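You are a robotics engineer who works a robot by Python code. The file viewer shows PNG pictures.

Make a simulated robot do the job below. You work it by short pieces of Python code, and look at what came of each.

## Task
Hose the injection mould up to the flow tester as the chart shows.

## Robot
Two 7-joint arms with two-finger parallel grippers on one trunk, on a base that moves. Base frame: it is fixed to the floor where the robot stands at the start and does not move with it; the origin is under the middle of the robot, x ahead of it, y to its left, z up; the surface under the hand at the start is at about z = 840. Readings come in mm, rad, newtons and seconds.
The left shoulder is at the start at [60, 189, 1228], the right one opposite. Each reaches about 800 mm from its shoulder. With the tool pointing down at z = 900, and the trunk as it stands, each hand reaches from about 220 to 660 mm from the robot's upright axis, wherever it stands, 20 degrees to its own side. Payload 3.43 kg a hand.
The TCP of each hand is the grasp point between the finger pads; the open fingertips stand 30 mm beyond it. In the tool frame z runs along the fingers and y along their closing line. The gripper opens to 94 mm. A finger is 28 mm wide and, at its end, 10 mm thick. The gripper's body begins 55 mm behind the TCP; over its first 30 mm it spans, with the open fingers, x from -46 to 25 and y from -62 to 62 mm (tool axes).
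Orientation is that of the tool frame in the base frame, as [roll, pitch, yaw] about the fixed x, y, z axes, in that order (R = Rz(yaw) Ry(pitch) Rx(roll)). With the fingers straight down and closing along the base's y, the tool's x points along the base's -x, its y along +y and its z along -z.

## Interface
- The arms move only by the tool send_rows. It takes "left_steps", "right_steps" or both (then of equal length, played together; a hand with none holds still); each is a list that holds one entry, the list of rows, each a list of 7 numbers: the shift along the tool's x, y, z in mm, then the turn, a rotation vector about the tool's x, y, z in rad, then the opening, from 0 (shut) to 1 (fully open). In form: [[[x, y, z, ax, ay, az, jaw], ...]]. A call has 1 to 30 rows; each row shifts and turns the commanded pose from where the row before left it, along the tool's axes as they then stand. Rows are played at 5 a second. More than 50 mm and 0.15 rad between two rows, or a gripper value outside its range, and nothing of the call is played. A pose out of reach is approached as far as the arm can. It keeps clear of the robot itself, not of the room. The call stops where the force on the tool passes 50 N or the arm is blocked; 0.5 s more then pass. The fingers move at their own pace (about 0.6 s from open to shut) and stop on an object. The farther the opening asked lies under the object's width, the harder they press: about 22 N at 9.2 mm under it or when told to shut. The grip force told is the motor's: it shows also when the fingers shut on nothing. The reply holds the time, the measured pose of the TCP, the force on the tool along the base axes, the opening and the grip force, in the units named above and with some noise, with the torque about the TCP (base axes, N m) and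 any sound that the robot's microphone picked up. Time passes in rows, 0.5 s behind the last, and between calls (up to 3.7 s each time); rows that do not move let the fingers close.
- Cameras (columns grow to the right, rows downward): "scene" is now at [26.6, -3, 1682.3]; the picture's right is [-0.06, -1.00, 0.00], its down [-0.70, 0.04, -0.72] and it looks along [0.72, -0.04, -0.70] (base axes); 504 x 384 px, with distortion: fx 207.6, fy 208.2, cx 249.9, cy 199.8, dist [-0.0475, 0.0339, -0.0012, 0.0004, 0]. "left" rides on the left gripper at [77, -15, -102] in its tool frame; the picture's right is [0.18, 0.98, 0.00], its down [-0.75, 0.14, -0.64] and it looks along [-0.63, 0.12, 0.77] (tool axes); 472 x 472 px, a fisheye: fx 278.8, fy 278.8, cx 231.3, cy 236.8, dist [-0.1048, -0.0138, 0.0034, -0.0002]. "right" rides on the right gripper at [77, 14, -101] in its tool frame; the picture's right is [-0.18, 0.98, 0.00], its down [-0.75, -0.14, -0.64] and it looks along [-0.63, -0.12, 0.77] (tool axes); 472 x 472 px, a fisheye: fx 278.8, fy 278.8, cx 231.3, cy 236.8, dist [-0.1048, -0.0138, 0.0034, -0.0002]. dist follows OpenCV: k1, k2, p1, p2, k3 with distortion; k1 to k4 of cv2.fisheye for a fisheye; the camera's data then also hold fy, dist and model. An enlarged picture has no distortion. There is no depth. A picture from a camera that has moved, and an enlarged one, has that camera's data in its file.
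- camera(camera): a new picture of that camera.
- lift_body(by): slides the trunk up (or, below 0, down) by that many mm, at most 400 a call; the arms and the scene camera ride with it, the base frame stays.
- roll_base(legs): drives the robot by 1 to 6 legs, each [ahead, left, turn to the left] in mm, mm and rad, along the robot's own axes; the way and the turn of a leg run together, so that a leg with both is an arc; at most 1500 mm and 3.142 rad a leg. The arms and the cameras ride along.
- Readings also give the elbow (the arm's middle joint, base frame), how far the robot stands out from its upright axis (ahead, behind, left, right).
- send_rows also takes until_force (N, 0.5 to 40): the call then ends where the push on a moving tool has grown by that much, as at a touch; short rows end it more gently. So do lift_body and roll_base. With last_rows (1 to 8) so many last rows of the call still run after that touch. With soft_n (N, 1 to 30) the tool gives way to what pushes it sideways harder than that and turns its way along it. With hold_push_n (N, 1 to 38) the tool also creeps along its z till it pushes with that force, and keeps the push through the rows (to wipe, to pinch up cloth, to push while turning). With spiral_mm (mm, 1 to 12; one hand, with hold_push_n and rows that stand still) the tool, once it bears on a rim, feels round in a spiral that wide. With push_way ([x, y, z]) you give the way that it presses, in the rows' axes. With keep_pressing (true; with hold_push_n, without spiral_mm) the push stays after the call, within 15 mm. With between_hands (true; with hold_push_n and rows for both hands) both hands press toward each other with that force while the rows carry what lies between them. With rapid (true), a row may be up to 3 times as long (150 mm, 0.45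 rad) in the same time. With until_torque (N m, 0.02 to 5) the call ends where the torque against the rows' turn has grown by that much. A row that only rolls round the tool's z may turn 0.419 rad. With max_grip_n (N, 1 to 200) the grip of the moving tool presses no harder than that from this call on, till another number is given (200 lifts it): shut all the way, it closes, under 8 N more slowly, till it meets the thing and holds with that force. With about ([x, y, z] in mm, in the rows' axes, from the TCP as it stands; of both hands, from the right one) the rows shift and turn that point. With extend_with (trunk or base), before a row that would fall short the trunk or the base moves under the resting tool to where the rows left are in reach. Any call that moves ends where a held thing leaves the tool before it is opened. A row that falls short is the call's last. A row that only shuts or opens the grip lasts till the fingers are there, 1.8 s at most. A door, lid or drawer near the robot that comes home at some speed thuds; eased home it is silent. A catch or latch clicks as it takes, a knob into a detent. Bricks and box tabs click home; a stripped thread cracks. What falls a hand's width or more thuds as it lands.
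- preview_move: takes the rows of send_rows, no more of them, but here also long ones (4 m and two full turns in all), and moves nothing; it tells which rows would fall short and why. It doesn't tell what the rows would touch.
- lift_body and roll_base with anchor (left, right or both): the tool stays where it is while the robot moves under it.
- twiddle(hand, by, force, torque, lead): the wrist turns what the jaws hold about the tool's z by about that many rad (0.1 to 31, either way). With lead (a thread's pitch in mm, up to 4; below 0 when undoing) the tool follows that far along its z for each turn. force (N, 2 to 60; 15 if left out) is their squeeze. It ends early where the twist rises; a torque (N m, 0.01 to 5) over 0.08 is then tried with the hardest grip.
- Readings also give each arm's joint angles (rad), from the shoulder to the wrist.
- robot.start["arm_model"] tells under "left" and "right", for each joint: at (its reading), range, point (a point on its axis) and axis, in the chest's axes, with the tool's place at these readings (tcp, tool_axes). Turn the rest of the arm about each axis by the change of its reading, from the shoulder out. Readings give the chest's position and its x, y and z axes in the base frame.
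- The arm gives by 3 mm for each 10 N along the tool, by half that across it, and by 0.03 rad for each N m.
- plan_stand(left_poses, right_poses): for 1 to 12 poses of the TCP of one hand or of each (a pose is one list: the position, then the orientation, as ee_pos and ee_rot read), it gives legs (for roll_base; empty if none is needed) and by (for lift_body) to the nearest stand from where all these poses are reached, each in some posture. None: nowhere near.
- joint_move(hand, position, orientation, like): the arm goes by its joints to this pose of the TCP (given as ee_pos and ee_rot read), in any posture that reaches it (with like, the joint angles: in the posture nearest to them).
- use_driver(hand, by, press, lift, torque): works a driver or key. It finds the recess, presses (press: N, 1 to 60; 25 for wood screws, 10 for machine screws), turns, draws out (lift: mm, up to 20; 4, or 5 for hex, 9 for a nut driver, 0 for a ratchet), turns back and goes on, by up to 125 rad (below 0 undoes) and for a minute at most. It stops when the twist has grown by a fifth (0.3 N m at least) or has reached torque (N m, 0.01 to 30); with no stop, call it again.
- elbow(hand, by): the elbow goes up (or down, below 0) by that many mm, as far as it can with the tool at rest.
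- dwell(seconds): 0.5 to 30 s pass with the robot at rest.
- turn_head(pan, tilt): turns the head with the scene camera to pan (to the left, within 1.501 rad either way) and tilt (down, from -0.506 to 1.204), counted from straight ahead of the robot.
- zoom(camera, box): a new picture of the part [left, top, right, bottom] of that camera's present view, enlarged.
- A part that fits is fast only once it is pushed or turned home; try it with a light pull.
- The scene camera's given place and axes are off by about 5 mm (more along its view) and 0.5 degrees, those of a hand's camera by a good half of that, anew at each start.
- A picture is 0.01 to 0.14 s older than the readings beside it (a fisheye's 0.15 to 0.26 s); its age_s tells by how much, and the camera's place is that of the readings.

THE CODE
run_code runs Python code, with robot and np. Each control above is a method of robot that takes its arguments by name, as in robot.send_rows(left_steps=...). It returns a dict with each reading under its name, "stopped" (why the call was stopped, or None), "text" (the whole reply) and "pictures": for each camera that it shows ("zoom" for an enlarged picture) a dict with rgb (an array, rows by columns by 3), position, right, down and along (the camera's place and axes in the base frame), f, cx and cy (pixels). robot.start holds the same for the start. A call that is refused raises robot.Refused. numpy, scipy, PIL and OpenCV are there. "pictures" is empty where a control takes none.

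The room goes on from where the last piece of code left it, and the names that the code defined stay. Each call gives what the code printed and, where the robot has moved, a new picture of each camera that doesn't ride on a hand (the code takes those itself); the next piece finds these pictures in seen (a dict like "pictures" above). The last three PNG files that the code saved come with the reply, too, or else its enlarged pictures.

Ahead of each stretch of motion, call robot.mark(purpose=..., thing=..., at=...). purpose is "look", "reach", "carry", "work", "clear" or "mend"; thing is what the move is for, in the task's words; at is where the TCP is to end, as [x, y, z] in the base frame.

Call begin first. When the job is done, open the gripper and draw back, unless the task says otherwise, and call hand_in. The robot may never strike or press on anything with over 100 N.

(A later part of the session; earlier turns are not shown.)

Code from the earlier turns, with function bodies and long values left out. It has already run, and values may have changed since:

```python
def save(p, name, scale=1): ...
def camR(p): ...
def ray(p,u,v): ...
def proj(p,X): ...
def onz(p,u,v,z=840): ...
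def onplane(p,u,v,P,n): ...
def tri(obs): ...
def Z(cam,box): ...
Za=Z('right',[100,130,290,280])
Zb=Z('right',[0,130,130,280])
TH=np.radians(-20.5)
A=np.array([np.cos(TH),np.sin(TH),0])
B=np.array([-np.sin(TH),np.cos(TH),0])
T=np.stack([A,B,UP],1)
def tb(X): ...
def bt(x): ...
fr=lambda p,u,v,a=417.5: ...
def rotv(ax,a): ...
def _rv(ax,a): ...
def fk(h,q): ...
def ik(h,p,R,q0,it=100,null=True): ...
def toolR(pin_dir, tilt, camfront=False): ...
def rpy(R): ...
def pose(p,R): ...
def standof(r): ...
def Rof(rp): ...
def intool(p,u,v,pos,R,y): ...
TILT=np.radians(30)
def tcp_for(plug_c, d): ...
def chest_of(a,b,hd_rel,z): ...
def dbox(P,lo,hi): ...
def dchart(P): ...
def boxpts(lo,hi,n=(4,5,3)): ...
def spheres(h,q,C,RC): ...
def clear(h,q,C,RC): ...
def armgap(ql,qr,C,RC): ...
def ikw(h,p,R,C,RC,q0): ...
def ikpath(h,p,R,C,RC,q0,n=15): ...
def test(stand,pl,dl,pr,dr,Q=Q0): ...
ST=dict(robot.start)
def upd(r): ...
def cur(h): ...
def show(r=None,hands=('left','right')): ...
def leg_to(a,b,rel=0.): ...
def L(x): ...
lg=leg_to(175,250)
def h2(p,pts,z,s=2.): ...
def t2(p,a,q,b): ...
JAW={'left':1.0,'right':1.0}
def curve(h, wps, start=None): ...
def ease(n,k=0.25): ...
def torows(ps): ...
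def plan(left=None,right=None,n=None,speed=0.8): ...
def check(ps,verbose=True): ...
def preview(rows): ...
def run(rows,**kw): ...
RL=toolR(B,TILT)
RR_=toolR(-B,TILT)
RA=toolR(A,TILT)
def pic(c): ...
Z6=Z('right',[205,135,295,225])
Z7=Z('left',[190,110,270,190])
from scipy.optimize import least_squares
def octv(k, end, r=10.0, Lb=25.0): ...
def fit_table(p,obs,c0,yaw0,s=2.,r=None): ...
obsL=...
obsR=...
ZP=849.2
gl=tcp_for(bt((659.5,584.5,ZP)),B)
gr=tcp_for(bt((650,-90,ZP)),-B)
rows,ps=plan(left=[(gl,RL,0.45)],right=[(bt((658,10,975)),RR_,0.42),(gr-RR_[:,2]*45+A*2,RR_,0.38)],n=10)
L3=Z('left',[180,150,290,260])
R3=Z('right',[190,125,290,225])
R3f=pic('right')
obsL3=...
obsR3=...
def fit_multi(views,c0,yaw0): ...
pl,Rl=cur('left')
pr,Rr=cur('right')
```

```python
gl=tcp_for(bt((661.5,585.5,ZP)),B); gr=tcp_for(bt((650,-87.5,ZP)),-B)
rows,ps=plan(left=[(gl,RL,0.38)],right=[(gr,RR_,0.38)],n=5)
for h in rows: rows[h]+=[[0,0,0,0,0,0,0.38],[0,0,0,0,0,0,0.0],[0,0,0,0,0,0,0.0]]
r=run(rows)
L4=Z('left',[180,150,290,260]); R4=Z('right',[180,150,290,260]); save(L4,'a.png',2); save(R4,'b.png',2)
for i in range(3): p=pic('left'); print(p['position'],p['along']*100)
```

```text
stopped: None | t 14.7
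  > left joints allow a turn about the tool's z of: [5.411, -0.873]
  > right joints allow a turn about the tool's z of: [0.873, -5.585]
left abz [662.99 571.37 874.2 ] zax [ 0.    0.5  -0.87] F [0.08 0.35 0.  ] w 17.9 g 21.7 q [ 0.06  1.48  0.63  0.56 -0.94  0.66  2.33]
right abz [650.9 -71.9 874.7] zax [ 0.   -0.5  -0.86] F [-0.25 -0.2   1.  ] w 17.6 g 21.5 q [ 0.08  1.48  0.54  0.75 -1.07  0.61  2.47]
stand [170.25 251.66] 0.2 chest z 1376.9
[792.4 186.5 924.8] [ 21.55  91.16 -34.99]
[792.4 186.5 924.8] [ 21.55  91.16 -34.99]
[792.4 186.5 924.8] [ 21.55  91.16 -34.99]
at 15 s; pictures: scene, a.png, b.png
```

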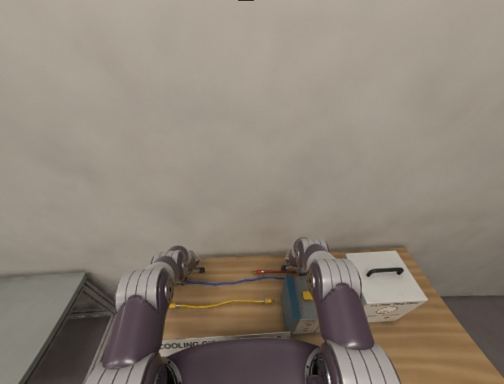

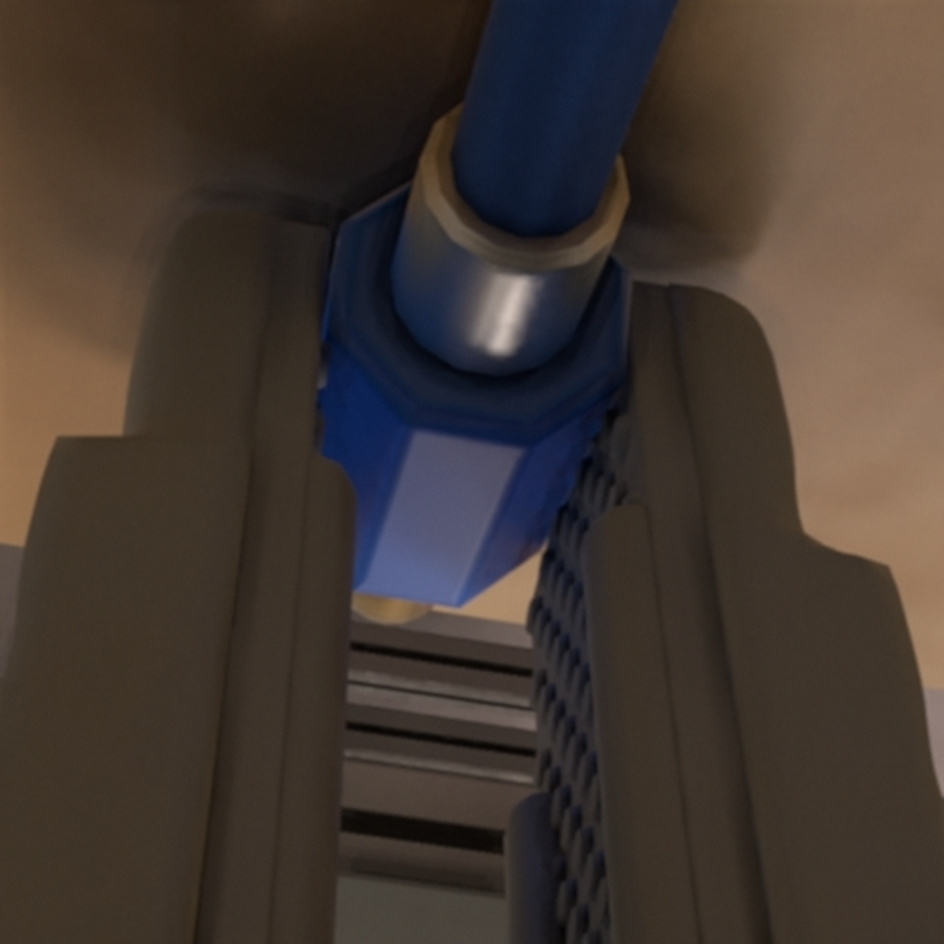

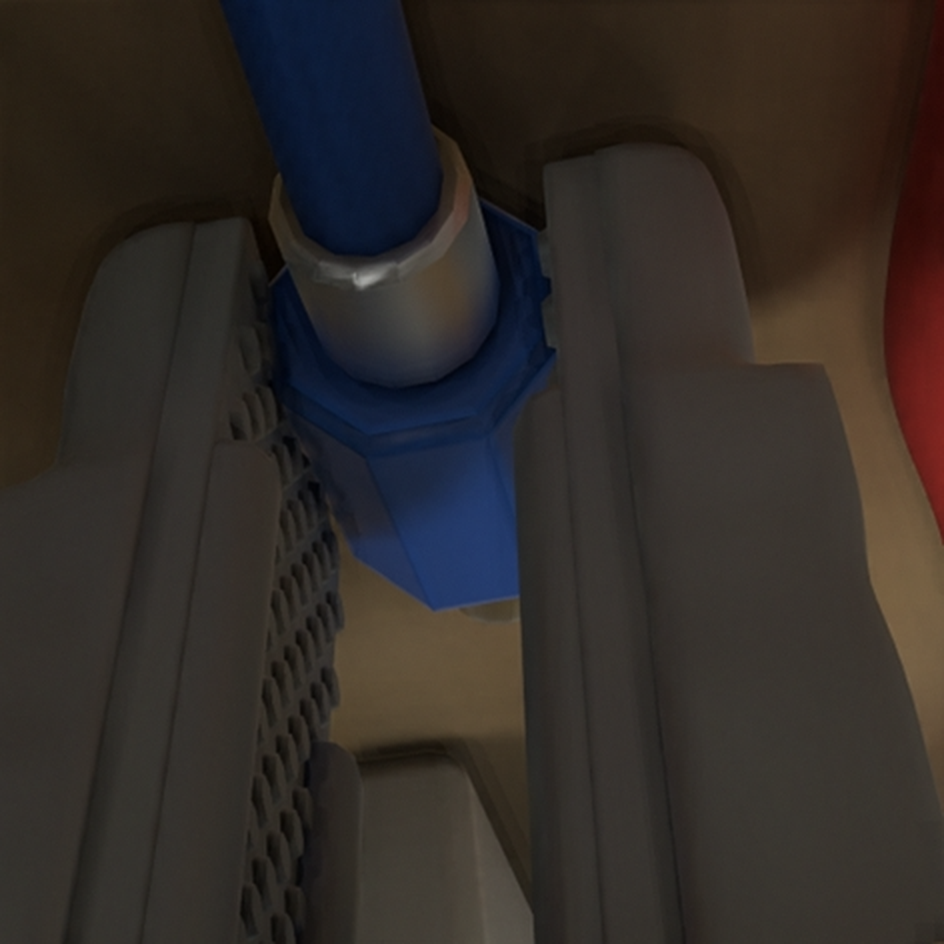

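```python
def yawR(R,a): return _rv([0,0,1],a)@R
lw=[(bt((655,560,1000)),None,None),(bt((610,548,1190)),None,None),(bt((545,545,1285)),yawR(RL,-0.25),None)]
rw=[(bt((655,-62,1000)),None,None),(bt((625,-50,1190)),None,None),(bt((545,-45,1285)),yawR(RR_,0.25),None)]
JAW.update(left=0.,right=0.)
rows,ps=plan(left=lw,right=rw,speed=0.75)
check(ps); preview(rows)
def simq(ps,C,RC,q,every=2):
    q=dict(q)
    for i in range(len(next(iter(ps.values())))):
        es=[]
        for h in ps: q[h],e=ikw(h,ps[h][i][0],ps[h][i][1],C,RC,q[h]); es.append(round(e,1))
        if i%every==0 or i==len(ps[h])-1: print(i,*[q[h] for h in ps],es,armgap(q['left'],q['right'],C,RC)[0],[min((v[0],k) for k,v in clear(h,q[h],C,RC).items()) for h in ps])
    return q
C=np.array(ST['chest position']); RC=np.array(ST['chest axes']).T
q1=simq(ps,C,RC,{h:np.array(ST[h+'_joint angles']) for h in ps},3)
for st in [(-255,-115,0,1377),(-265,-115,0,1257)]:
    C2,RC2=chest_of(*st); print(st)
    s0={h:(RC2@fk(h,q1[h])[0]+C2,RC2@fk(h,q1[h])[1]) for h in q1}
    cl=curve('left',[(bt((290,15,1100)),toolR(A,0.45),0),(bt((345,11,911)),RA,0),(bt((385,11,911)),RA,0)],s0['left'])[0]
    cr=curve('right',[(bt((300,-245,1100)),toolR(A,0.45),0),(bt((368,-244,920)),RA,0),(bt((408,-244,920)),RA,0)],s0['right'])[0]
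    simq({'left':[cl(u) for u in np.linspace(0,1,21)],'right':[cr(u) for u in np.linspace(0,1,21)]},C2,RC2,q1)
```

```text
left n 16 ikerr 0.2 q [ 0.02 -0.25  0.86  1.8  -0.79  0.74  1.9 ] {'table': (59, 'cam', 0)}
right n 16 ikerr 0.2 q [ 0.02 -0.09  0.6   1.98 -0.86  0.69  1.99] {'mould': (8, 'body', 0), 'eye': (45, 'L4', 0), 'table': (59, 'cam', 0)}
gap (248, 'L0', 'L0', 0)
preview: every row is in reach
0 [ 0.07  1.5   0.61  0.55 -0.94  0.66  2.31] [ 0.07  1.48  0.54  0.75 -1.06  0.61  2.46] [np.float64(0.1), np.float64(0.0)] 248 [(59, 'table'), (8, 'mould')]
3 [ 0.06  1.26  0.75  0.68 -0.96  0.65  2.35] [ 0.06  1.28  0.62  0.89 -1.07  0.61  2.48] [np.float64(0.0), np.float64(0.0)] 248 [(76, 'wall'), (12, 'mould')]
6 [ 0.04  0.82  0.9   0.96 -0.94  0.66  2.34] [ 0.05  0.9   0.68  1.16 -1.01  0.63  2.43] [np.float64(0.0), np.float64(0.0)] 248 [(86, 'wall'), (32, 'mould')]
9 [ 0.02  0.44  0.93  1.23 -0.86  0.72  2.26] [ 0.03  0.57  0.66  1.42 -0.91  0.69  2.32] [np.float64(0.0), np.float64(0.0)] 248 [(107, 'wall'), (79, 'eye')]
12 [ 0.02  0.1   0.9   1.5  -0.78  0.78  2.13] [ 0.02  0.26  0.61  1.66 -0.82  0.75  2.17] [np.float64(0.0), np.float64(0.0)] 248 [(143, 'chart'), (132, 'wall')]
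15 [ 0.02 -0.22  0.87  1.77 -0.79  0.74  1.92] [ 0.02 -0.06  0.6   1.95 -0.86  0.7   2.01] [np.float64(0.0), np.float64(0.0)] 248 [(143, 'chart'), (148, 'chart')]
16 [ 0.02 -0.25  0.86  1.8  -0.79  0.74  1.9 ] [ 0.02 -0.09  0.6   1.98 -0.86  0.69  1.99] [np.float64(0.2), np.float64(0.2)] 248 [(143, 'chart'), (148, 'chart')]
(-255, -115, 0, 1377)
0 [ 0.02 -0.25  0.86  1.8  -0.79  0.74  1.9 ] [ 0.02 -0.09  0.6   1.98 -0.86  0.69  1.99] [np.float64(0.0), np.float64(0.0)] 248 [(287, 'chart'), (345, 'tester')]
2 [-0.06 -0.2   0.84  1.79 -0.81  0.62  1.69] [-0.06 -0.05  0.59  1.97 -0.89  0.57  1.81] [np.float64(0.0), np.float64(0.0)] 229 [(277, 'chart'), (327, 'tester')]
4 [-0.11 -0.11  0.83  1.76 -0.83  0.47  1.51] [-0.11  0.03  0.59  1.93 -0.95  0.43  1.65] [np.float64(0.0), np.float64(0.0)] 200 [(256, 'chart'), (297, 'tester')]
6 [-0.13  0.01  0.83  1.7  -0.87  0.33  1.36] [-0.14  0.14  0.6   1.86 -1.03  0.3   1.54] [np.float64(0.0), np.float64(0.0)] 184 [(235, 'chart'), (266, 'tester')]
8 [-0.14  0.16  0.82  1.62 -0.92  0.21  1.24] [-0.15  0.27  0.63  1.75 -1.13  0.19  1.46] [np.float64(0.0), np.float64(0.0)] 160 [(199, 'chart'), (231, 'tester')]
10 [-0.15  0.32  0.81  1.5  -0.97  0.13  1.18] [-0.15  0.41  0.65  1.6  -1.2   0.12  1.42] [np.float64(0.0), np.float64(0.0)] 146 [(151, 'chart'), (194, 'tester')]
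12 [-0.15  0.49  0.81  1.36 -1.01  0.08  1.15] [-0.14  0.57  0.64  1.45 -1.25  0.07  1.39] [np.float64(0.0), np.float64(0.1)] 138 [(105, 'chart'), (154, 'tester')]
14 [-0.15  0.65  0.88  1.13 -1.04  0.07  1.17] [-0.14  0.75  0.66  1.26 -1.27  0.06  1.39] [np.float64(0.0), np.float64(0.0)] 135 [(60, 'chart'), (115, 'tester')]
16 [-0.15  0.89  1.07  0.66 -1.11  0.08  1.24] [-0.13  0.97  0.84  0.83 -1.32  0.07  1.44] [np.float64(0.1), np.float64(0.1)] 132 [(36, 'chart'), (86, 'mould')]
18 [-0.15  1.26  0.9   0.43 -1.11  0.08  1.24] [-0.13  1.34  0.63  0.64 -1.32  0.07  1.43] [np.float64(0.1), np.float64(0.2)] 131 [(37, 'chart'), (61, 'mould')]
20 [-0.13  1.75 -0.05  0.87 -0.87  0.08  0.99] [-0.12  1.9  -0.26  0.79 -0.31  0.19  0.41] [np.float64(0.2), np.float64(0.2)] 131 [(20, 'mould'), (20, 'tester')]
(-265, -115, 0, 1257)
0 [ 0.02 -0.25  0.86  1.8  -0.79  0.74  1.9 ] [ 0.02 -0.09  0.6   1.98 -0.86  0.69  1.99] [np.float64(0.0), np.float64(0.0)] 248 [(224, 'chart'), (299, 'tester')]
2 [-0.06 -0.2   0.82  1.79 -0.78  0.63  1.67] [-0.06 -0.05  0.56  1.96 -0.86  0.59  1.77] [np.float64(0.0), np.float64(0.0)] 229 [(200, 'chart'), (269, 'tester')]
4 [-0.11 -0.12  0.77  1.76 -0.75  0.52  1.42] [-0.11  0.03  0.52  1.94 -0.84  0.48  1.53] [np.float64(0.0), np.float64(0.0)] 199 [(184, 'chart'), (245, 'tester')]
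6 [-0.13 -0.    0.7   1.73 -0.68  0.41  1.15] [-0.13  0.14  0.45  1.9  -0.78  0.37  1.27] [np.float64(0.1), np.float64(0.1)] 184 [(179, 'chart'), (222, 'tester')]
8 [-0.14  0.13  0.61  1.7  -0.55  0.32  0.86] [-0.14  0.27  0.35  1.86 -0.65  0.29  0.98] [np.float64(0.1), np.float64(0.1)] 160 [(157, 'chart'), (200, 'tester')]
10 [-0.14  0.28  0.51  1.66 -0.39  0.27  0.59] [-0.14  0.42  0.25  1.82 -0.47  0.24  0.67] [np.float64(0.1), np.float64(0.1)] 146 [(125, 'chart'), (176, 'tester')]
12 [-0.14  0.41  0.45  1.6  -0.27  0.25  0.4 ] [-0.14  0.56  0.18  1.74 -0.31  0.23  0.44] [np.float64(0.0), np.float64(0.1)] 138 [(97, 'chart'), (149, 'tester')]
14 [-0.14  0.52  0.46  1.5  -0.29  0.22  0.41] [-0.14  0.68  0.17  1.64 -0.29  0.21  0.4 ] [np.float64(0.0), np.float64(0.0)] 135 [(65, 'chart'), (117, 'tester')]
16 [-0.14  0.63  0.74  1.2  -0.64  0.11  0.76] [-0.13  0.8   0.41  1.37 -0.66  0.1   0.78] [np.float64(0.1), np.float64(0.2)] 132 [(36, 'chart'), (89, 'mould')]
18 [-0.14  0.82  0.92  0.81 -0.78  0.1   0.9 ] [-0.13  0.96  0.61  1.   -0.82  0.09  0.93] [np.float64(0.0), np.float64(0.1)] 131 [(37, 'chart'), (60, 'mould')]
20 [-0.13  1.21  0.31  0.99 -0.53  0.13  0.64] [-0.11  1.43 -0.1   1.12 -0.33  0.18  0.43] [np.float64(0.1), np.float64(0.1)] 131 [(20, 'mould'), (20, 'tester')]
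at 15 s; pictures: scene
```

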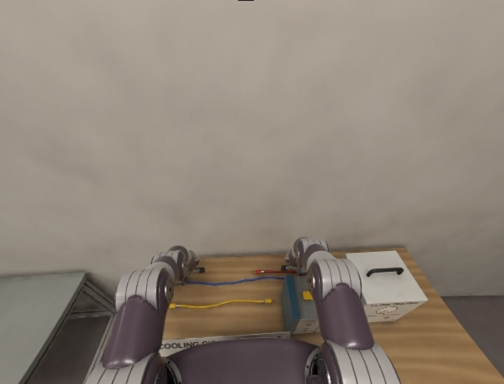

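```python
lw=[(bt((657,562,1000)),None,None),(bt((620,552,1190)),None,None),(bt((570,548,1290)),yawR(RL,-0.25),None)]
rw=[(bt((655,-64,1000)),None,None),(bt((628,-54,1190)),None,None),(bt((570,-48,1290)),yawR(RR_,0.25),None)]
rows,ps=plan(left=lw,right=rw,speed=0.75)
check(ps)
robot.mark(purpose='carry',thing='blue hose',at=L(tcp_for(bt((400,11,886)),A)))
r=run(rows)
L5=pic('left'); R5=pic('right'); save(L5,'a.png',2); save(R5,'b.png',2); Z9=Z('scene',[110,170,390,384]); save(Z9,'c.png',2)
```

```text
left n 15 ikerr 0.2 q [ 0.03 -0.16  0.83  1.71 -0.76  0.77  1.85] {'table': (59, 'cam', 0)}
right n 15 ikerr 0.2 q [ 0.03 -0.01  0.56  1.89 -0.82  0.72  1.93] {'mould': (8, 'body', 0), 'eye': (45, 'L4', 0), 'table': (59, 'cam', 0)}
gap (248, 'L0', 'L0', 0)
stopped: None | t 18.2
  > left joints allow a turn about the tool's z of: [4.887, -1.222]
  > right joints allow a turn about the tool's z of: [1.222, -5.061]
left abz [ 569.83  544.97 1291.6 ] zax [ 0.12  0.48 -0.87] F [-1.55 -0.15 -1.4 ] w 17.9 g 23.1 q [ 0.02 -0.18  0.84  1.69 -0.75  0.79  1.84]
right abz [ 568.46  -49.56 1289.6 ] zax [ 0.13 -0.48 -0.87] F [-0.49 -0.4  -0.5 ] w 17.6 g 22.0 q [ 0.04 -0.04  0.62  1.86 -0.81  0.72  1.91]
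stand [170.25 251.66] 0.2 chest z 1377.1
at 18 s; pictures: scene, a.png, b.png, c.png
```

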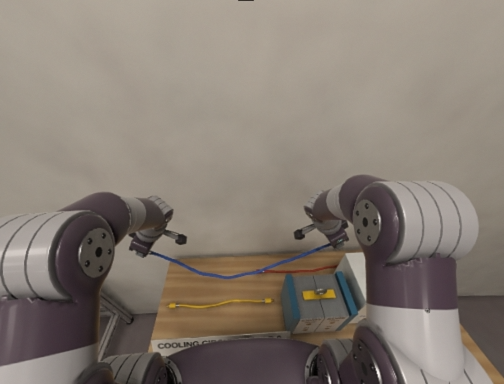

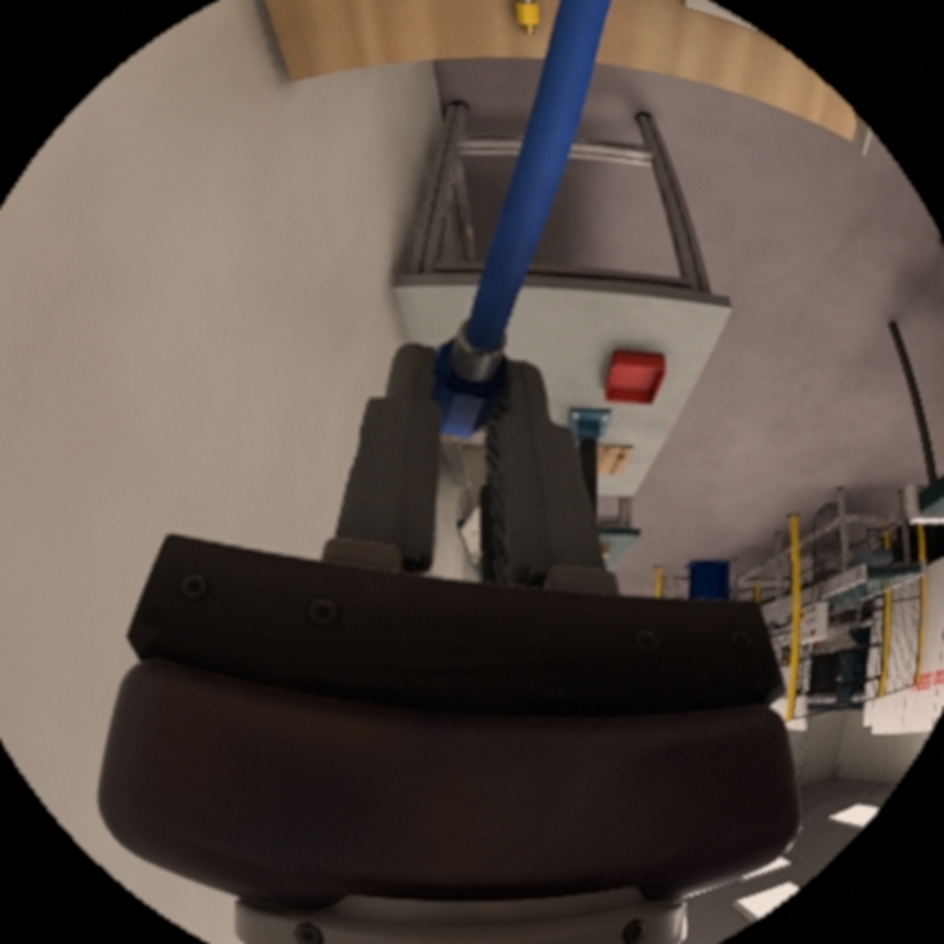

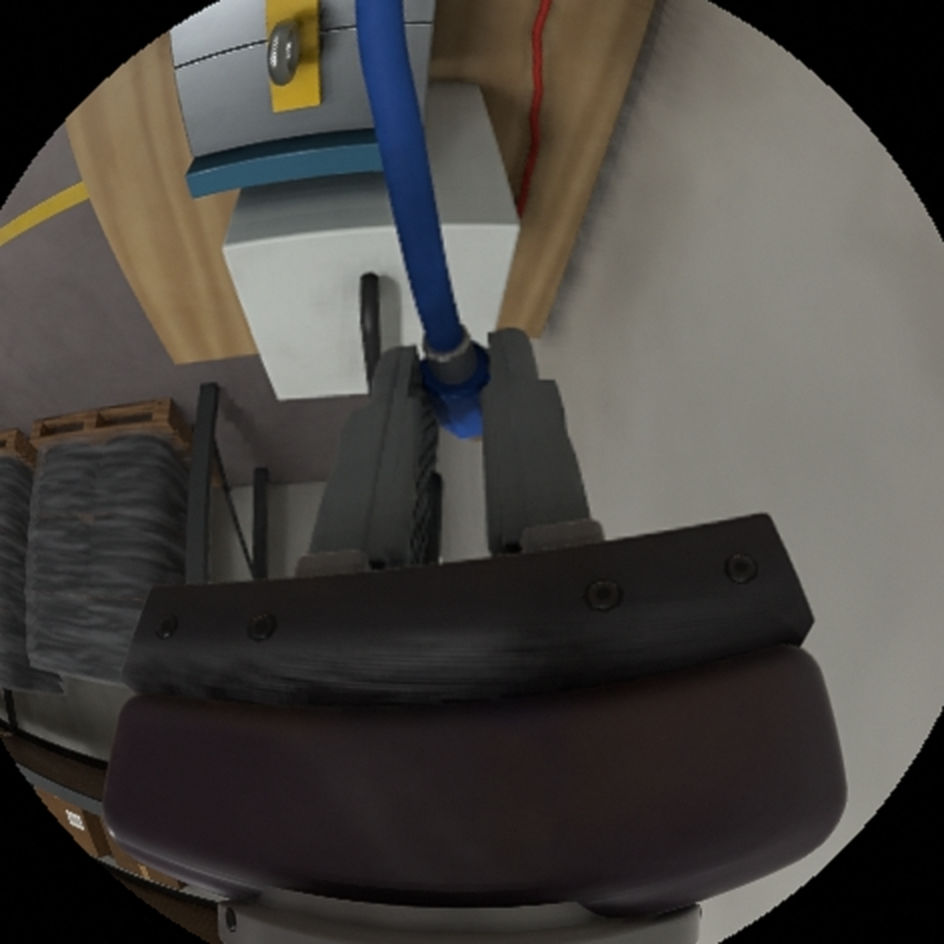

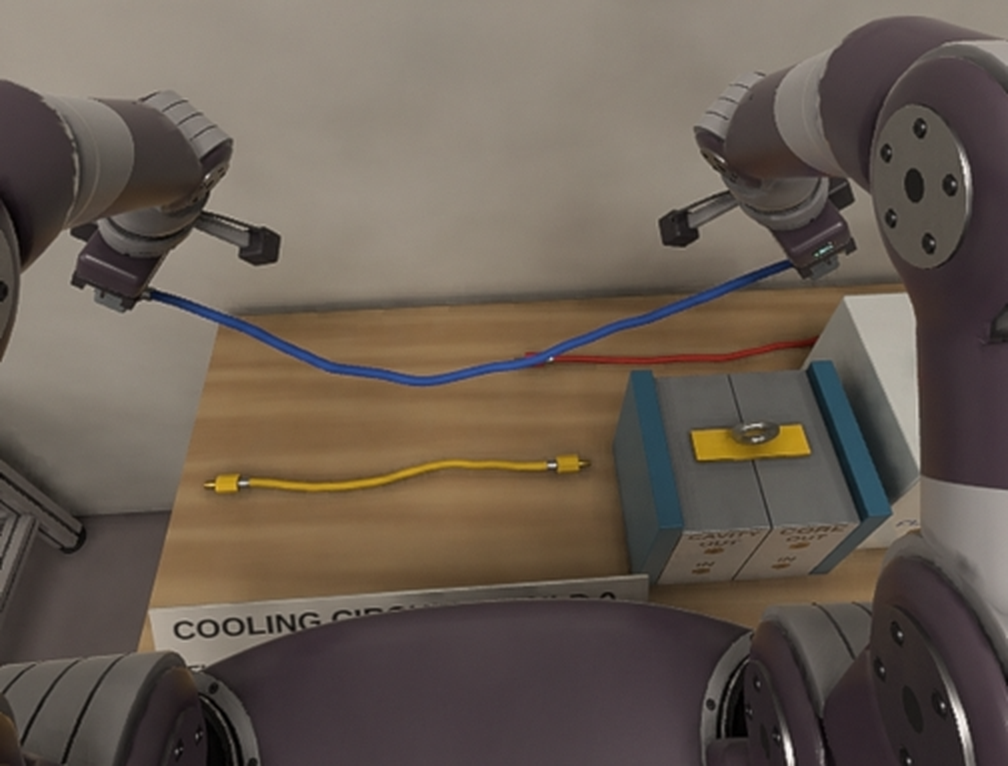

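```python
low=[fr(Z9,210,190,a) for a in (520,540,570)]; print(low)
assert low[2][2]>1130
lg=leg_to(-265,-115); print(lg)
r=upd(robot.roll_base(legs=[lg])); show(r)
if r['stopped'] is None:
    r=upd(robot.lift_body(by=-250)); show(r)
```

```text
[array([ 520.  ,  308.23, 1155.64]), array([ 540.  ,  312.08, 1113.71]), array([ 570.  ,  317.85, 1050.81])]
Traceback (most recent call last):
  File "code25", line 3, in <module>
    assert low[2][2]>1130
           ^^^^^^^^^^^^^^
AssertionError
at 18 s; pictures: none, as the robot has not moved
```

```python
lg=leg_to(-265,-115); print(lg)
r=upd(robot.roll_base(legs=[lg])); show(r)
if r['stopped'] is None:
    r=upd(robot.lift_body(by=-250)); show(r)
S2=pic('scene'); Z10=Z('scene',[190,170,330,290]); save(Z10,'a.png',2)
```

```text
[-435.7601788409116, -366.05136684699886, -0.0027924966588375733]
stopped: None | t 21.8
left abz [ 131.66  181.82 1291.3 ] zax [ 0.12  0.48 -0.87] F [-0.42  0.27 -0.1 ] w 17.9 g 21.8 q [ 0.02 -0.18  0.84  1.69 -0.75  0.79  1.84]
right abz [ 130.88 -415.16 1289.1 ] zax [ 0.13 -0.48 -0.87] F [-0.05  0.41  0.1 ] w 17.6 g 21.7 q [ 0.04 -0.04  0.62  1.86 -0.81  0.72  1.92]
stand [-268.12 -112.1 ] 0.3 chest z 1376.7
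stopped: None | t 25.3
left abz [ 129.8  179.1 1042. ] zax [ 0.12  0.48 -0.87] F [-1.1   0.66 -1.1 ] w 17.9 g 21.8 q [ 0.02 -0.18  0.85  1.69 -0.75  0.78  1.84]
right abz [ 130.66 -415.99 1038.3 ] zax [ 0.13 -0.48 -0.87] F [ 0.47  0.18 -1.1 ] w 17.6 g 21.7 q [ 0.04 -0.05  0.63  1.85 -0.82  0.72  1.92]
stand [-268.03 -112.06] 0.3 chest z 1130.5
at 25 s; pictures: scene, a.png
```

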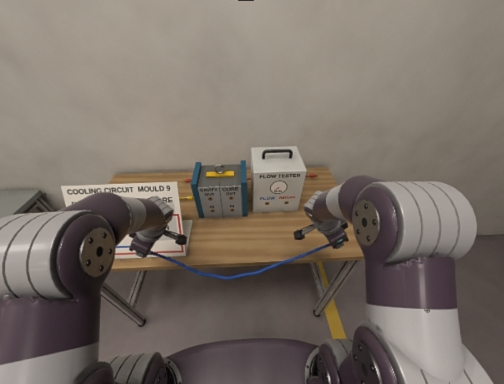

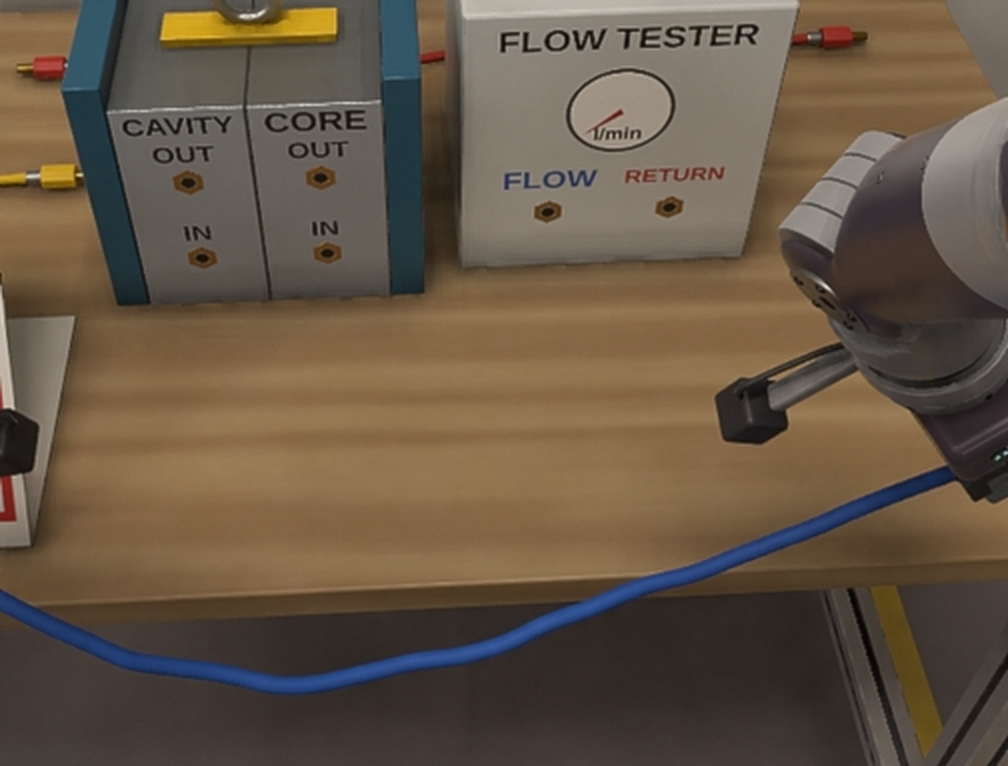

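```python
print('bases',h2(Z10,[(118,304),(423,292),(462,266),(743,255)],840))
print([fr(Z10,u/2-.25,v/2-.25,a) for u,v,a in [(202,258,412),(188,182,412),(327,253,412),(320,177,412),(547,211,435),(669,207,435)]])
for nm,o in dict(cavIN=[(Z10,202/2-.25,258/2-.25),(Za,323,180)],cavOUT=[(Z10,188/2-.25,182/2-.25),(Za,320,258)],coreIN=[(Z10,327/2-.25,253/2-.25),(Za,153,152)],flow=[(Z10,547/2-.25,211/2-.25),(Zb,276,215)],ret=[(Z10,669/2-.25,207/2-.25),(Zb,141,194)]).items():
    X,e=tri(o); print(nm,tb(X),e)
hl=tcp_for(bt((417.5-55,4,886)),A); hr=tcp_for(bt((441-55,-237,897)),A)
rows,ps=plan(left=[(bt((190,45,1040)),yawR(RA,0.55),None),(bt((285,8,985)),yawR(RA,0.08),None),(hl,RA,None)],
             right=[(bt((200,-283,1040)),yawR(RA,-0.55),None),(bt((302,-243,990)),yawR(RA,-0.08),None),(hr,RA,None)],speed=0.7)
check(ps); preview(rows)
C=np.array(ST['chest position']); RC=np.array(ST['chest axes']).T
q1=simq(ps,C,RC,{h:np.array(ST[h+'_joint angles']) for h in ps},2)
```

```text
bases [array([411.07,  83.76, 840.  ]), array([ 410.49, -143.96,  840.  ]), array([ 435.29, -175.05,  840.  ]), array([ 434.89, -392.78,  840.  ])]
[array([412.  ,  15.83, 885.44]), array([412.  ,  15.77, 961.85]), array([412.  , -74.55, 885.44]), array([412.  , -74.3 , 961.87]), array([ 435.  , -237.25,  896.7 ]), array([ 435. , -328.2,  895.9])]
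cavIN [421.48  14.6  876.58] [3.2, 3.2]
cavOUT [421.67  14.67 954.09] [3.1, 3.1]
coreIN [415.57 -76.98 885.08] [3.5, 3.5]
flow [ 436.01 -238.27  900.  ] [3.3, 3.3]
ret [ 436.91 -329.09  898.22] [3.1, 3.1]
left n 19 ikerr 0.3 q [-0.15  0.74  0.41  1.32 -0.47  0.16  0.6 ] {'mould': (57, 'body', 19), 'chart': (42, 'body', 15)}
right n 19 ikerr 0.3 q [-0.14  0.89  0.15  1.38 -0.36  0.21  0.48] {'mould': (43, 'body', 19), 'tester': (57, 'body', 19)}
gap (110, 'body', 'body', 12)
preview: every row is in reach
0 [ 0.02 -0.17  0.85  1.68 -0.76  0.77  1.84] [ 0.04 -0.04  0.64  1.84 -0.82  0.72  1.93] [np.float64(0.0), np.float64(0.0)] 248 [(142, 'chart'), (231, 'table')]
2 [-0.02 -0.19  0.86  1.7  -0.77  0.76  1.83] [ 0.   -0.05  0.64  1.86 -0.83  0.7   1.92] [np.float64(0.1), np.float64(0.1)] 248 [(145, 'chart'), (233, 'table')]
4 [-0.1  -0.21  0.86  1.73 -0.78  0.72  1.8 ] [-0.08 -0.07  0.64  1.88 -0.85  0.67  1.88] [np.float64(0.0), np.float64(0.0)] 213 [(141, 'chart'), (235, 'table')]
6 [-0.19 -0.2   0.86  1.73 -0.8   0.67  1.72] [-0.17 -0.06  0.63  1.87 -0.87  0.62  1.8 ] [np.float64(0.0), np.float64(0.0)] 158 [(139, 'chart'), (227, 'tester')]
8 [-0.24 -0.16  0.84  1.7  -0.81  0.59  1.59] [-0.22 -0.01  0.61  1.84 -0.88  0.55  1.66] [np.float64(0.0), np.float64(0.0)] 126 [(146, 'chart'), (211, 'tester')]
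10 [-0.25 -0.09  0.8   1.67 -0.79  0.5   1.41] [-0.23  0.06  0.56  1.8  -0.86  0.46  1.47] [np.float64(0.0), np.float64(0.0)] 117 [(146, 'chart'), (193, 'tester')]
12 [-0.23  0.07  0.73  1.61 -0.75  0.35  1.14] [-0.2   0.22  0.48  1.73 -0.81  0.32  1.2 ] [np.float64(0.1), np.float64(0.1)] 110 [(104, 'chart'), (161, 'mould')]
14 [-0.19  0.32  0.6   1.53 -0.63  0.23  0.85] [-0.17  0.48  0.33  1.64 -0.64  0.22  0.85] [np.float64(0.2), np.float64(0.2)] 113 [(52, 'chart'), (111, 'mould')]
16 [-0.16  0.56  0.48  1.43 -0.53  0.17  0.68] [-0.15  0.72  0.21  1.52 -0.46  0.2   0.6 ] [np.float64(0.1), np.float64(0.2)] 116 [(43, 'chart'), (68, 'mould')]
18 [-0.15  0.71  0.42  1.34 -0.48  0.16  0.61] [-0.14  0.87  0.16  1.41 -0.37  0.21  0.49] [np.float64(0.1), np.float64(0.0)] 117 [(44, 'chart'), (46, 'mould')]
19 [-0.15  0.74  0.41  1.32 -0.47  0.16  0.6 ] [-0.14  0.89  0.15  1.38 -0.36  0.21  0.48] [np.float64(0.1), np.float64(0.1)] 117 [(44, 'chart'), (43, 'mould')]
at 25 s; pictures: scene
```

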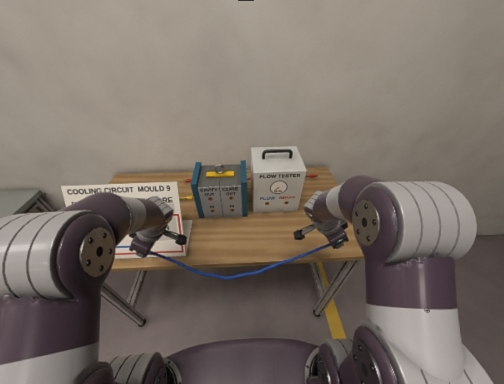

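```python
r=run(rows)
L6=Z('left',[180,160,290,270]); R6=Z('right',[180,160,290,270]); save(L6,'a.png',2); save(R6,'b.png',2); Z11=Z('scene',[170,170,330,300]); save(Z11,'c.png',2)
```

```text
stopped: None | t 29.8
  > left joints allow a turn about the tool's z of: [3.84, -2.618]
  > right joints allow a turn about the tool's z of: [2.618, -3.491]
left abz [347.9    4.95 910.2 ] zax [ 0.5  -0.   -0.87] F [ 0.59  0.43 -0.2 ] w 17.9 g 21.8 q [-0.15  0.72  0.43  1.32 -0.44  0.16  0.57]
right abz [ 370.45 -236.97  922.5 ] zax [ 0.5   0.   -0.87] F [ 0.83 -0.22 -0.4 ] w 17.6 g 22.1 q [-0.14  0.85  0.18  1.39 -0.35  0.2   0.46]
stand [-268.12 -112.1 ] 0.3 chest z 1129.3
at 30 s; pictures: scene, a.png, b.png, c.png
```

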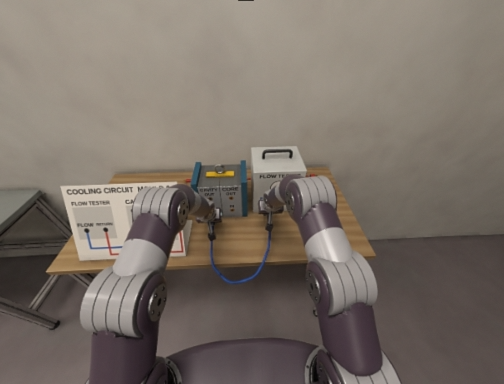

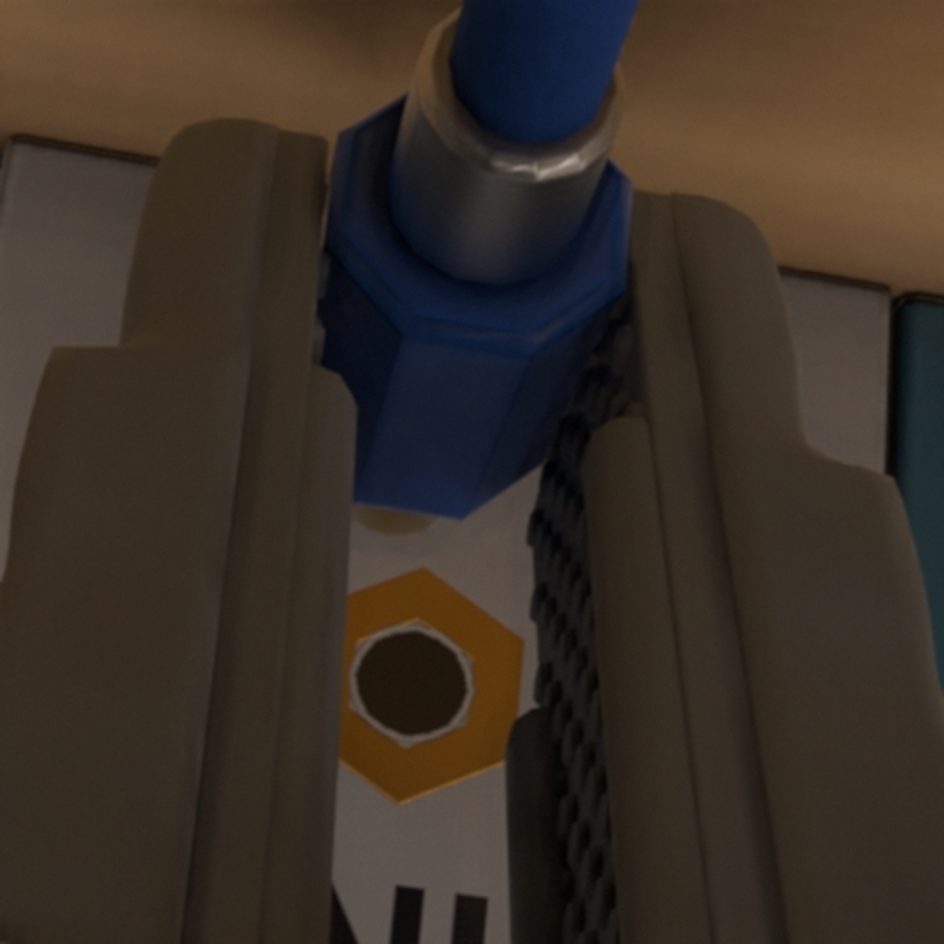

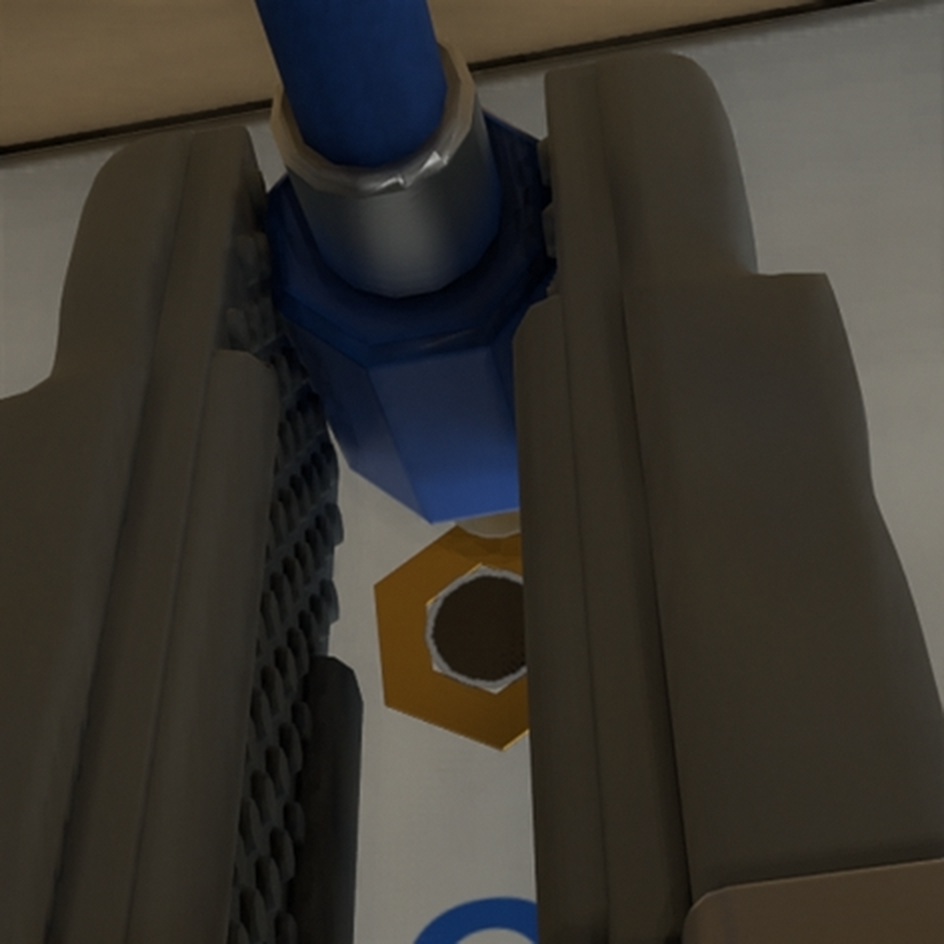

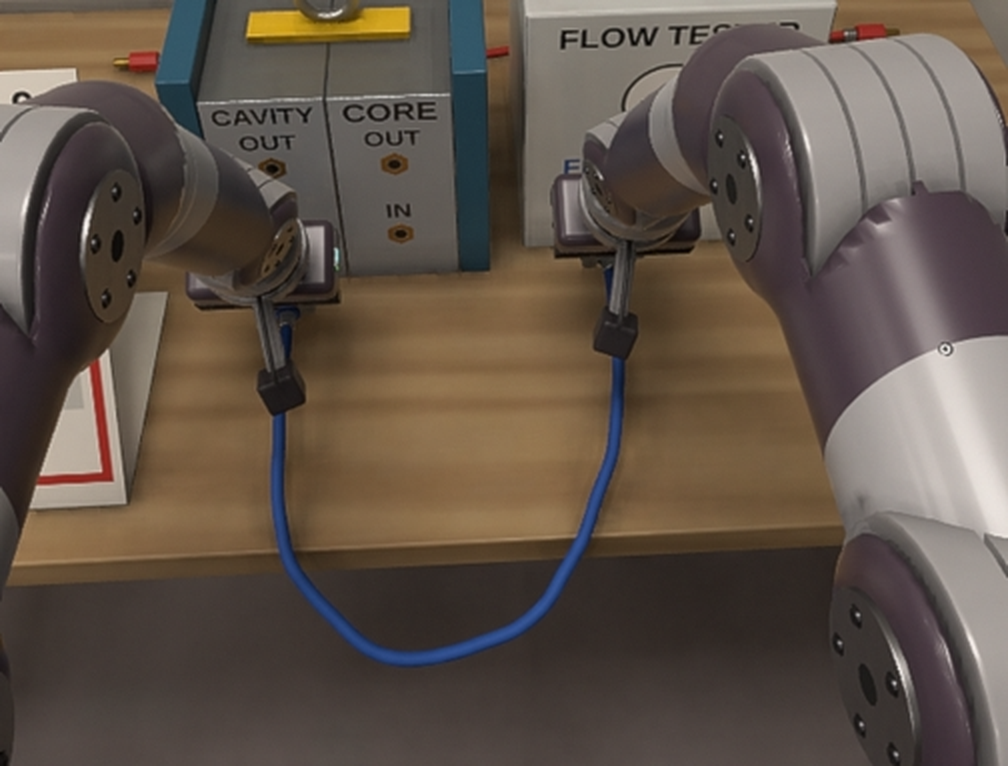

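```python
px=lambda uv,s=2.:(np.array(uv,float)+.5)/s-.5
def fit_hand(p,h,obs,free_pitch=False):
    pos,R=cur(h); Rp0=R@toolR([1,0,0],TILT).T   # plug axes in base frame when not slipped
    def res(x):
        Rp=Rp0@_rv([0,1,0],x[3] if free_pitch else 0.)
        return np.r_[np.concatenate([proj(p,x[:3]+Rp@octv(k,e,10,24.5))-px(uv) for k,e,uv in obs]),x[3]*1e-3]
    o=least_squares(res,np.r_[pos+Rp0@np.array([15,0,-25.]),0]); c=o.x[:3]
    return c,Rp0,Rp0.T@(c-pos),np.degrees(o.x[3]),np.sqrt(np.mean(o.fun**2))
def fit_hex(p,obs,a_face=None,rad=None,c0=None):
    # obs: (angle deg from up toward +b, pixel)
    def res(x):
        a=x[0] if a_face is None else a_face; rr=x[3] if rad is None else rad
        return np.concatenate([proj(p,bt((a,x[1]+rr*np.sin(np.radians(an)),x[2]+rr*np.cos(np.radians(an)))))-px(uv) for an,uv in obs])
    o=least_squares(res,[*c0,11]); x=o.x.copy()
    if a_face is not None: x[0]=a_face
    if rad is not None: x[3]=rad
    return x,np.sqrt(np.mean(o.fun**2))
oL=[(3,-1,(402,340)),(2,-1,(531,358)),(2,1,(464,518)),(5,-1,(338,133)),(0,-1,(633,182)),(1,-1,(627,290)),(4,-1,(326,250))]
oR=[(3,-1,(370,367)),(2,-1,(489,347)),(3,1,(431,522)),(4,1,(350,468)),(4,-1,(272,305)),(5,-1,(268,197)),(0,-1,(540,142))]
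for h,p,o in (('left',L6,oL),('right',R6,oR)):
    for fp in (False,True):
        c,Rp,rel,pit,e=fit_hand(p,h,o,fp); print(h,'plug',tb(c),'rel',rel,'pitch',pit,'err',e,'axis',T.T@Rp[:,0]*100)
bl=h2(L6,[(15,137),(155,160),(780,270),(888,288)],840); br=h2(R6,[(5,155),(120,138),(480,72),(730,25),(860,2)],840); print(bl,br)
hxL=[(180,(425,567)),(120,(525,642)),(0,(399,803))]; hxR=[(180,(480,509)),(120,(374,587)),(60,(386,707)),(0,(503,750))][1:]
for a in (416,418,420): print(fit_hex(L6,hxL,a_face=a,c0=(a,11,886)), fr(L6,*px((412,683)),a))
for a in (439,441,443): print(fit_hex(R6,hxR,a_face=a,c0=(a,-242,897)), fr(R6,*px((488,629)),a))
```

```text
left plug [360.02   4.54 887.14] rel [ 12.25  -0.29 -22.99] pitch 0.0 err 1.2127829492246542 axis [100.     0.09  -0.56]
left plug [359.77   4.51 887.18] rel [ 12.    -0.32 -22.96] pitch 0.5715130308782612 err 1.15673211776013 axis [100.     0.09  -0.56]
right plug [ 387.94 -236.05  896.71] rel [ 17.51   0.84 -25.78] pitch 0.0 err 1.965733144208188 axis [100.     0.15  -0.06]
right plug [ 388.23 -236.08  896.6 ] rel [ 17.79   0.81 -25.89] pitch -0.3300540233466885 err 1.9492097105180206 axis [100.     0.15  -0.06]
[array([423.43, -32.27, 840.  ]), array([423.19, -18.64, 840.  ]), array([423.43,  44.8 , 840.  ]), array([423.29,  56.14, 840.  ])] [array([ 441.95, -284.25,  840.  ]), array([ 442.52, -272.38,  840.  ]), array([ 442.16, -235.49,  840.  ]), array([ 441.73, -210.73,  840.  ]), array([ 441.74, -198.14,  840.  ])]
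(array([416.  ,  11.26, 892.66,  11.14]), np.float64(0.2895079701749747)) [416.    11.22 892.66]
(array([418.  ,  11.49, 891.92,  11.26]), np.float64(0.28950797025355524)) [418.    11.45 891.92]
(array([420.  ,  11.72, 891.18,  11.38]), np.float64(0.28950797011537044)) [420.    11.68 891.18]
(array([ 439.  , -249.05,  902.45,    3.75]), np.float64(29.98345699168011)) [ 439.   -240.47  899.71]
(array([ 441.  , -249.34,  901.7 ,    3.79]), np.float64(29.983457006795174)) [ 441.   -240.68  898.93]
(array([ 443.  , -249.63,  900.95,    3.83]), np.float64(29.983457026223338)) [ 443.   -240.88  898.15]
at 30 s; pictures: none, as the robot has not moved
```

```python
hxR=[(-120,(374,587)),(-60,(386,707)),(0,(503,750))]
for a in (439,441,443): print(fit_hex(R6,hxR,a_face=a,c0=(a,-242,897)), fr(R6,*px((488,629)),a))
L6f=pic('left'); R6f=pic('right'); save(L6f,'a.png',2); save(R6f,'b.png',2)
for p,h in ((L6,'left'),(R6,'right')):
    pos,R=cur(h); print(h,R.T@(p['position']-pos), tb(p['position']))
```

```text
(array([ 439.  , -240.4 ,  899.8 ,   11.37]), np.float64(0.3862965271610033)) [ 439.   -240.47  899.71]
(array([ 441.  , -240.6 ,  899.02,   11.49]), np.float64(0.386296526531786)) [ 441.   -240.68  898.93]
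(array([ 443.  , -240.8 ,  898.24,   11.61]), np.float64(0.38629652652464813)) [ 443.   -240.88  898.15]
left [  77.23  -15.33 -103.19] [229.72 -10.2  961.7 ]
right [  77.18   15.54 -101.71] [ 252.76 -221.72  972.1 ]
at 30 s; pictures: a.png, b.png
```

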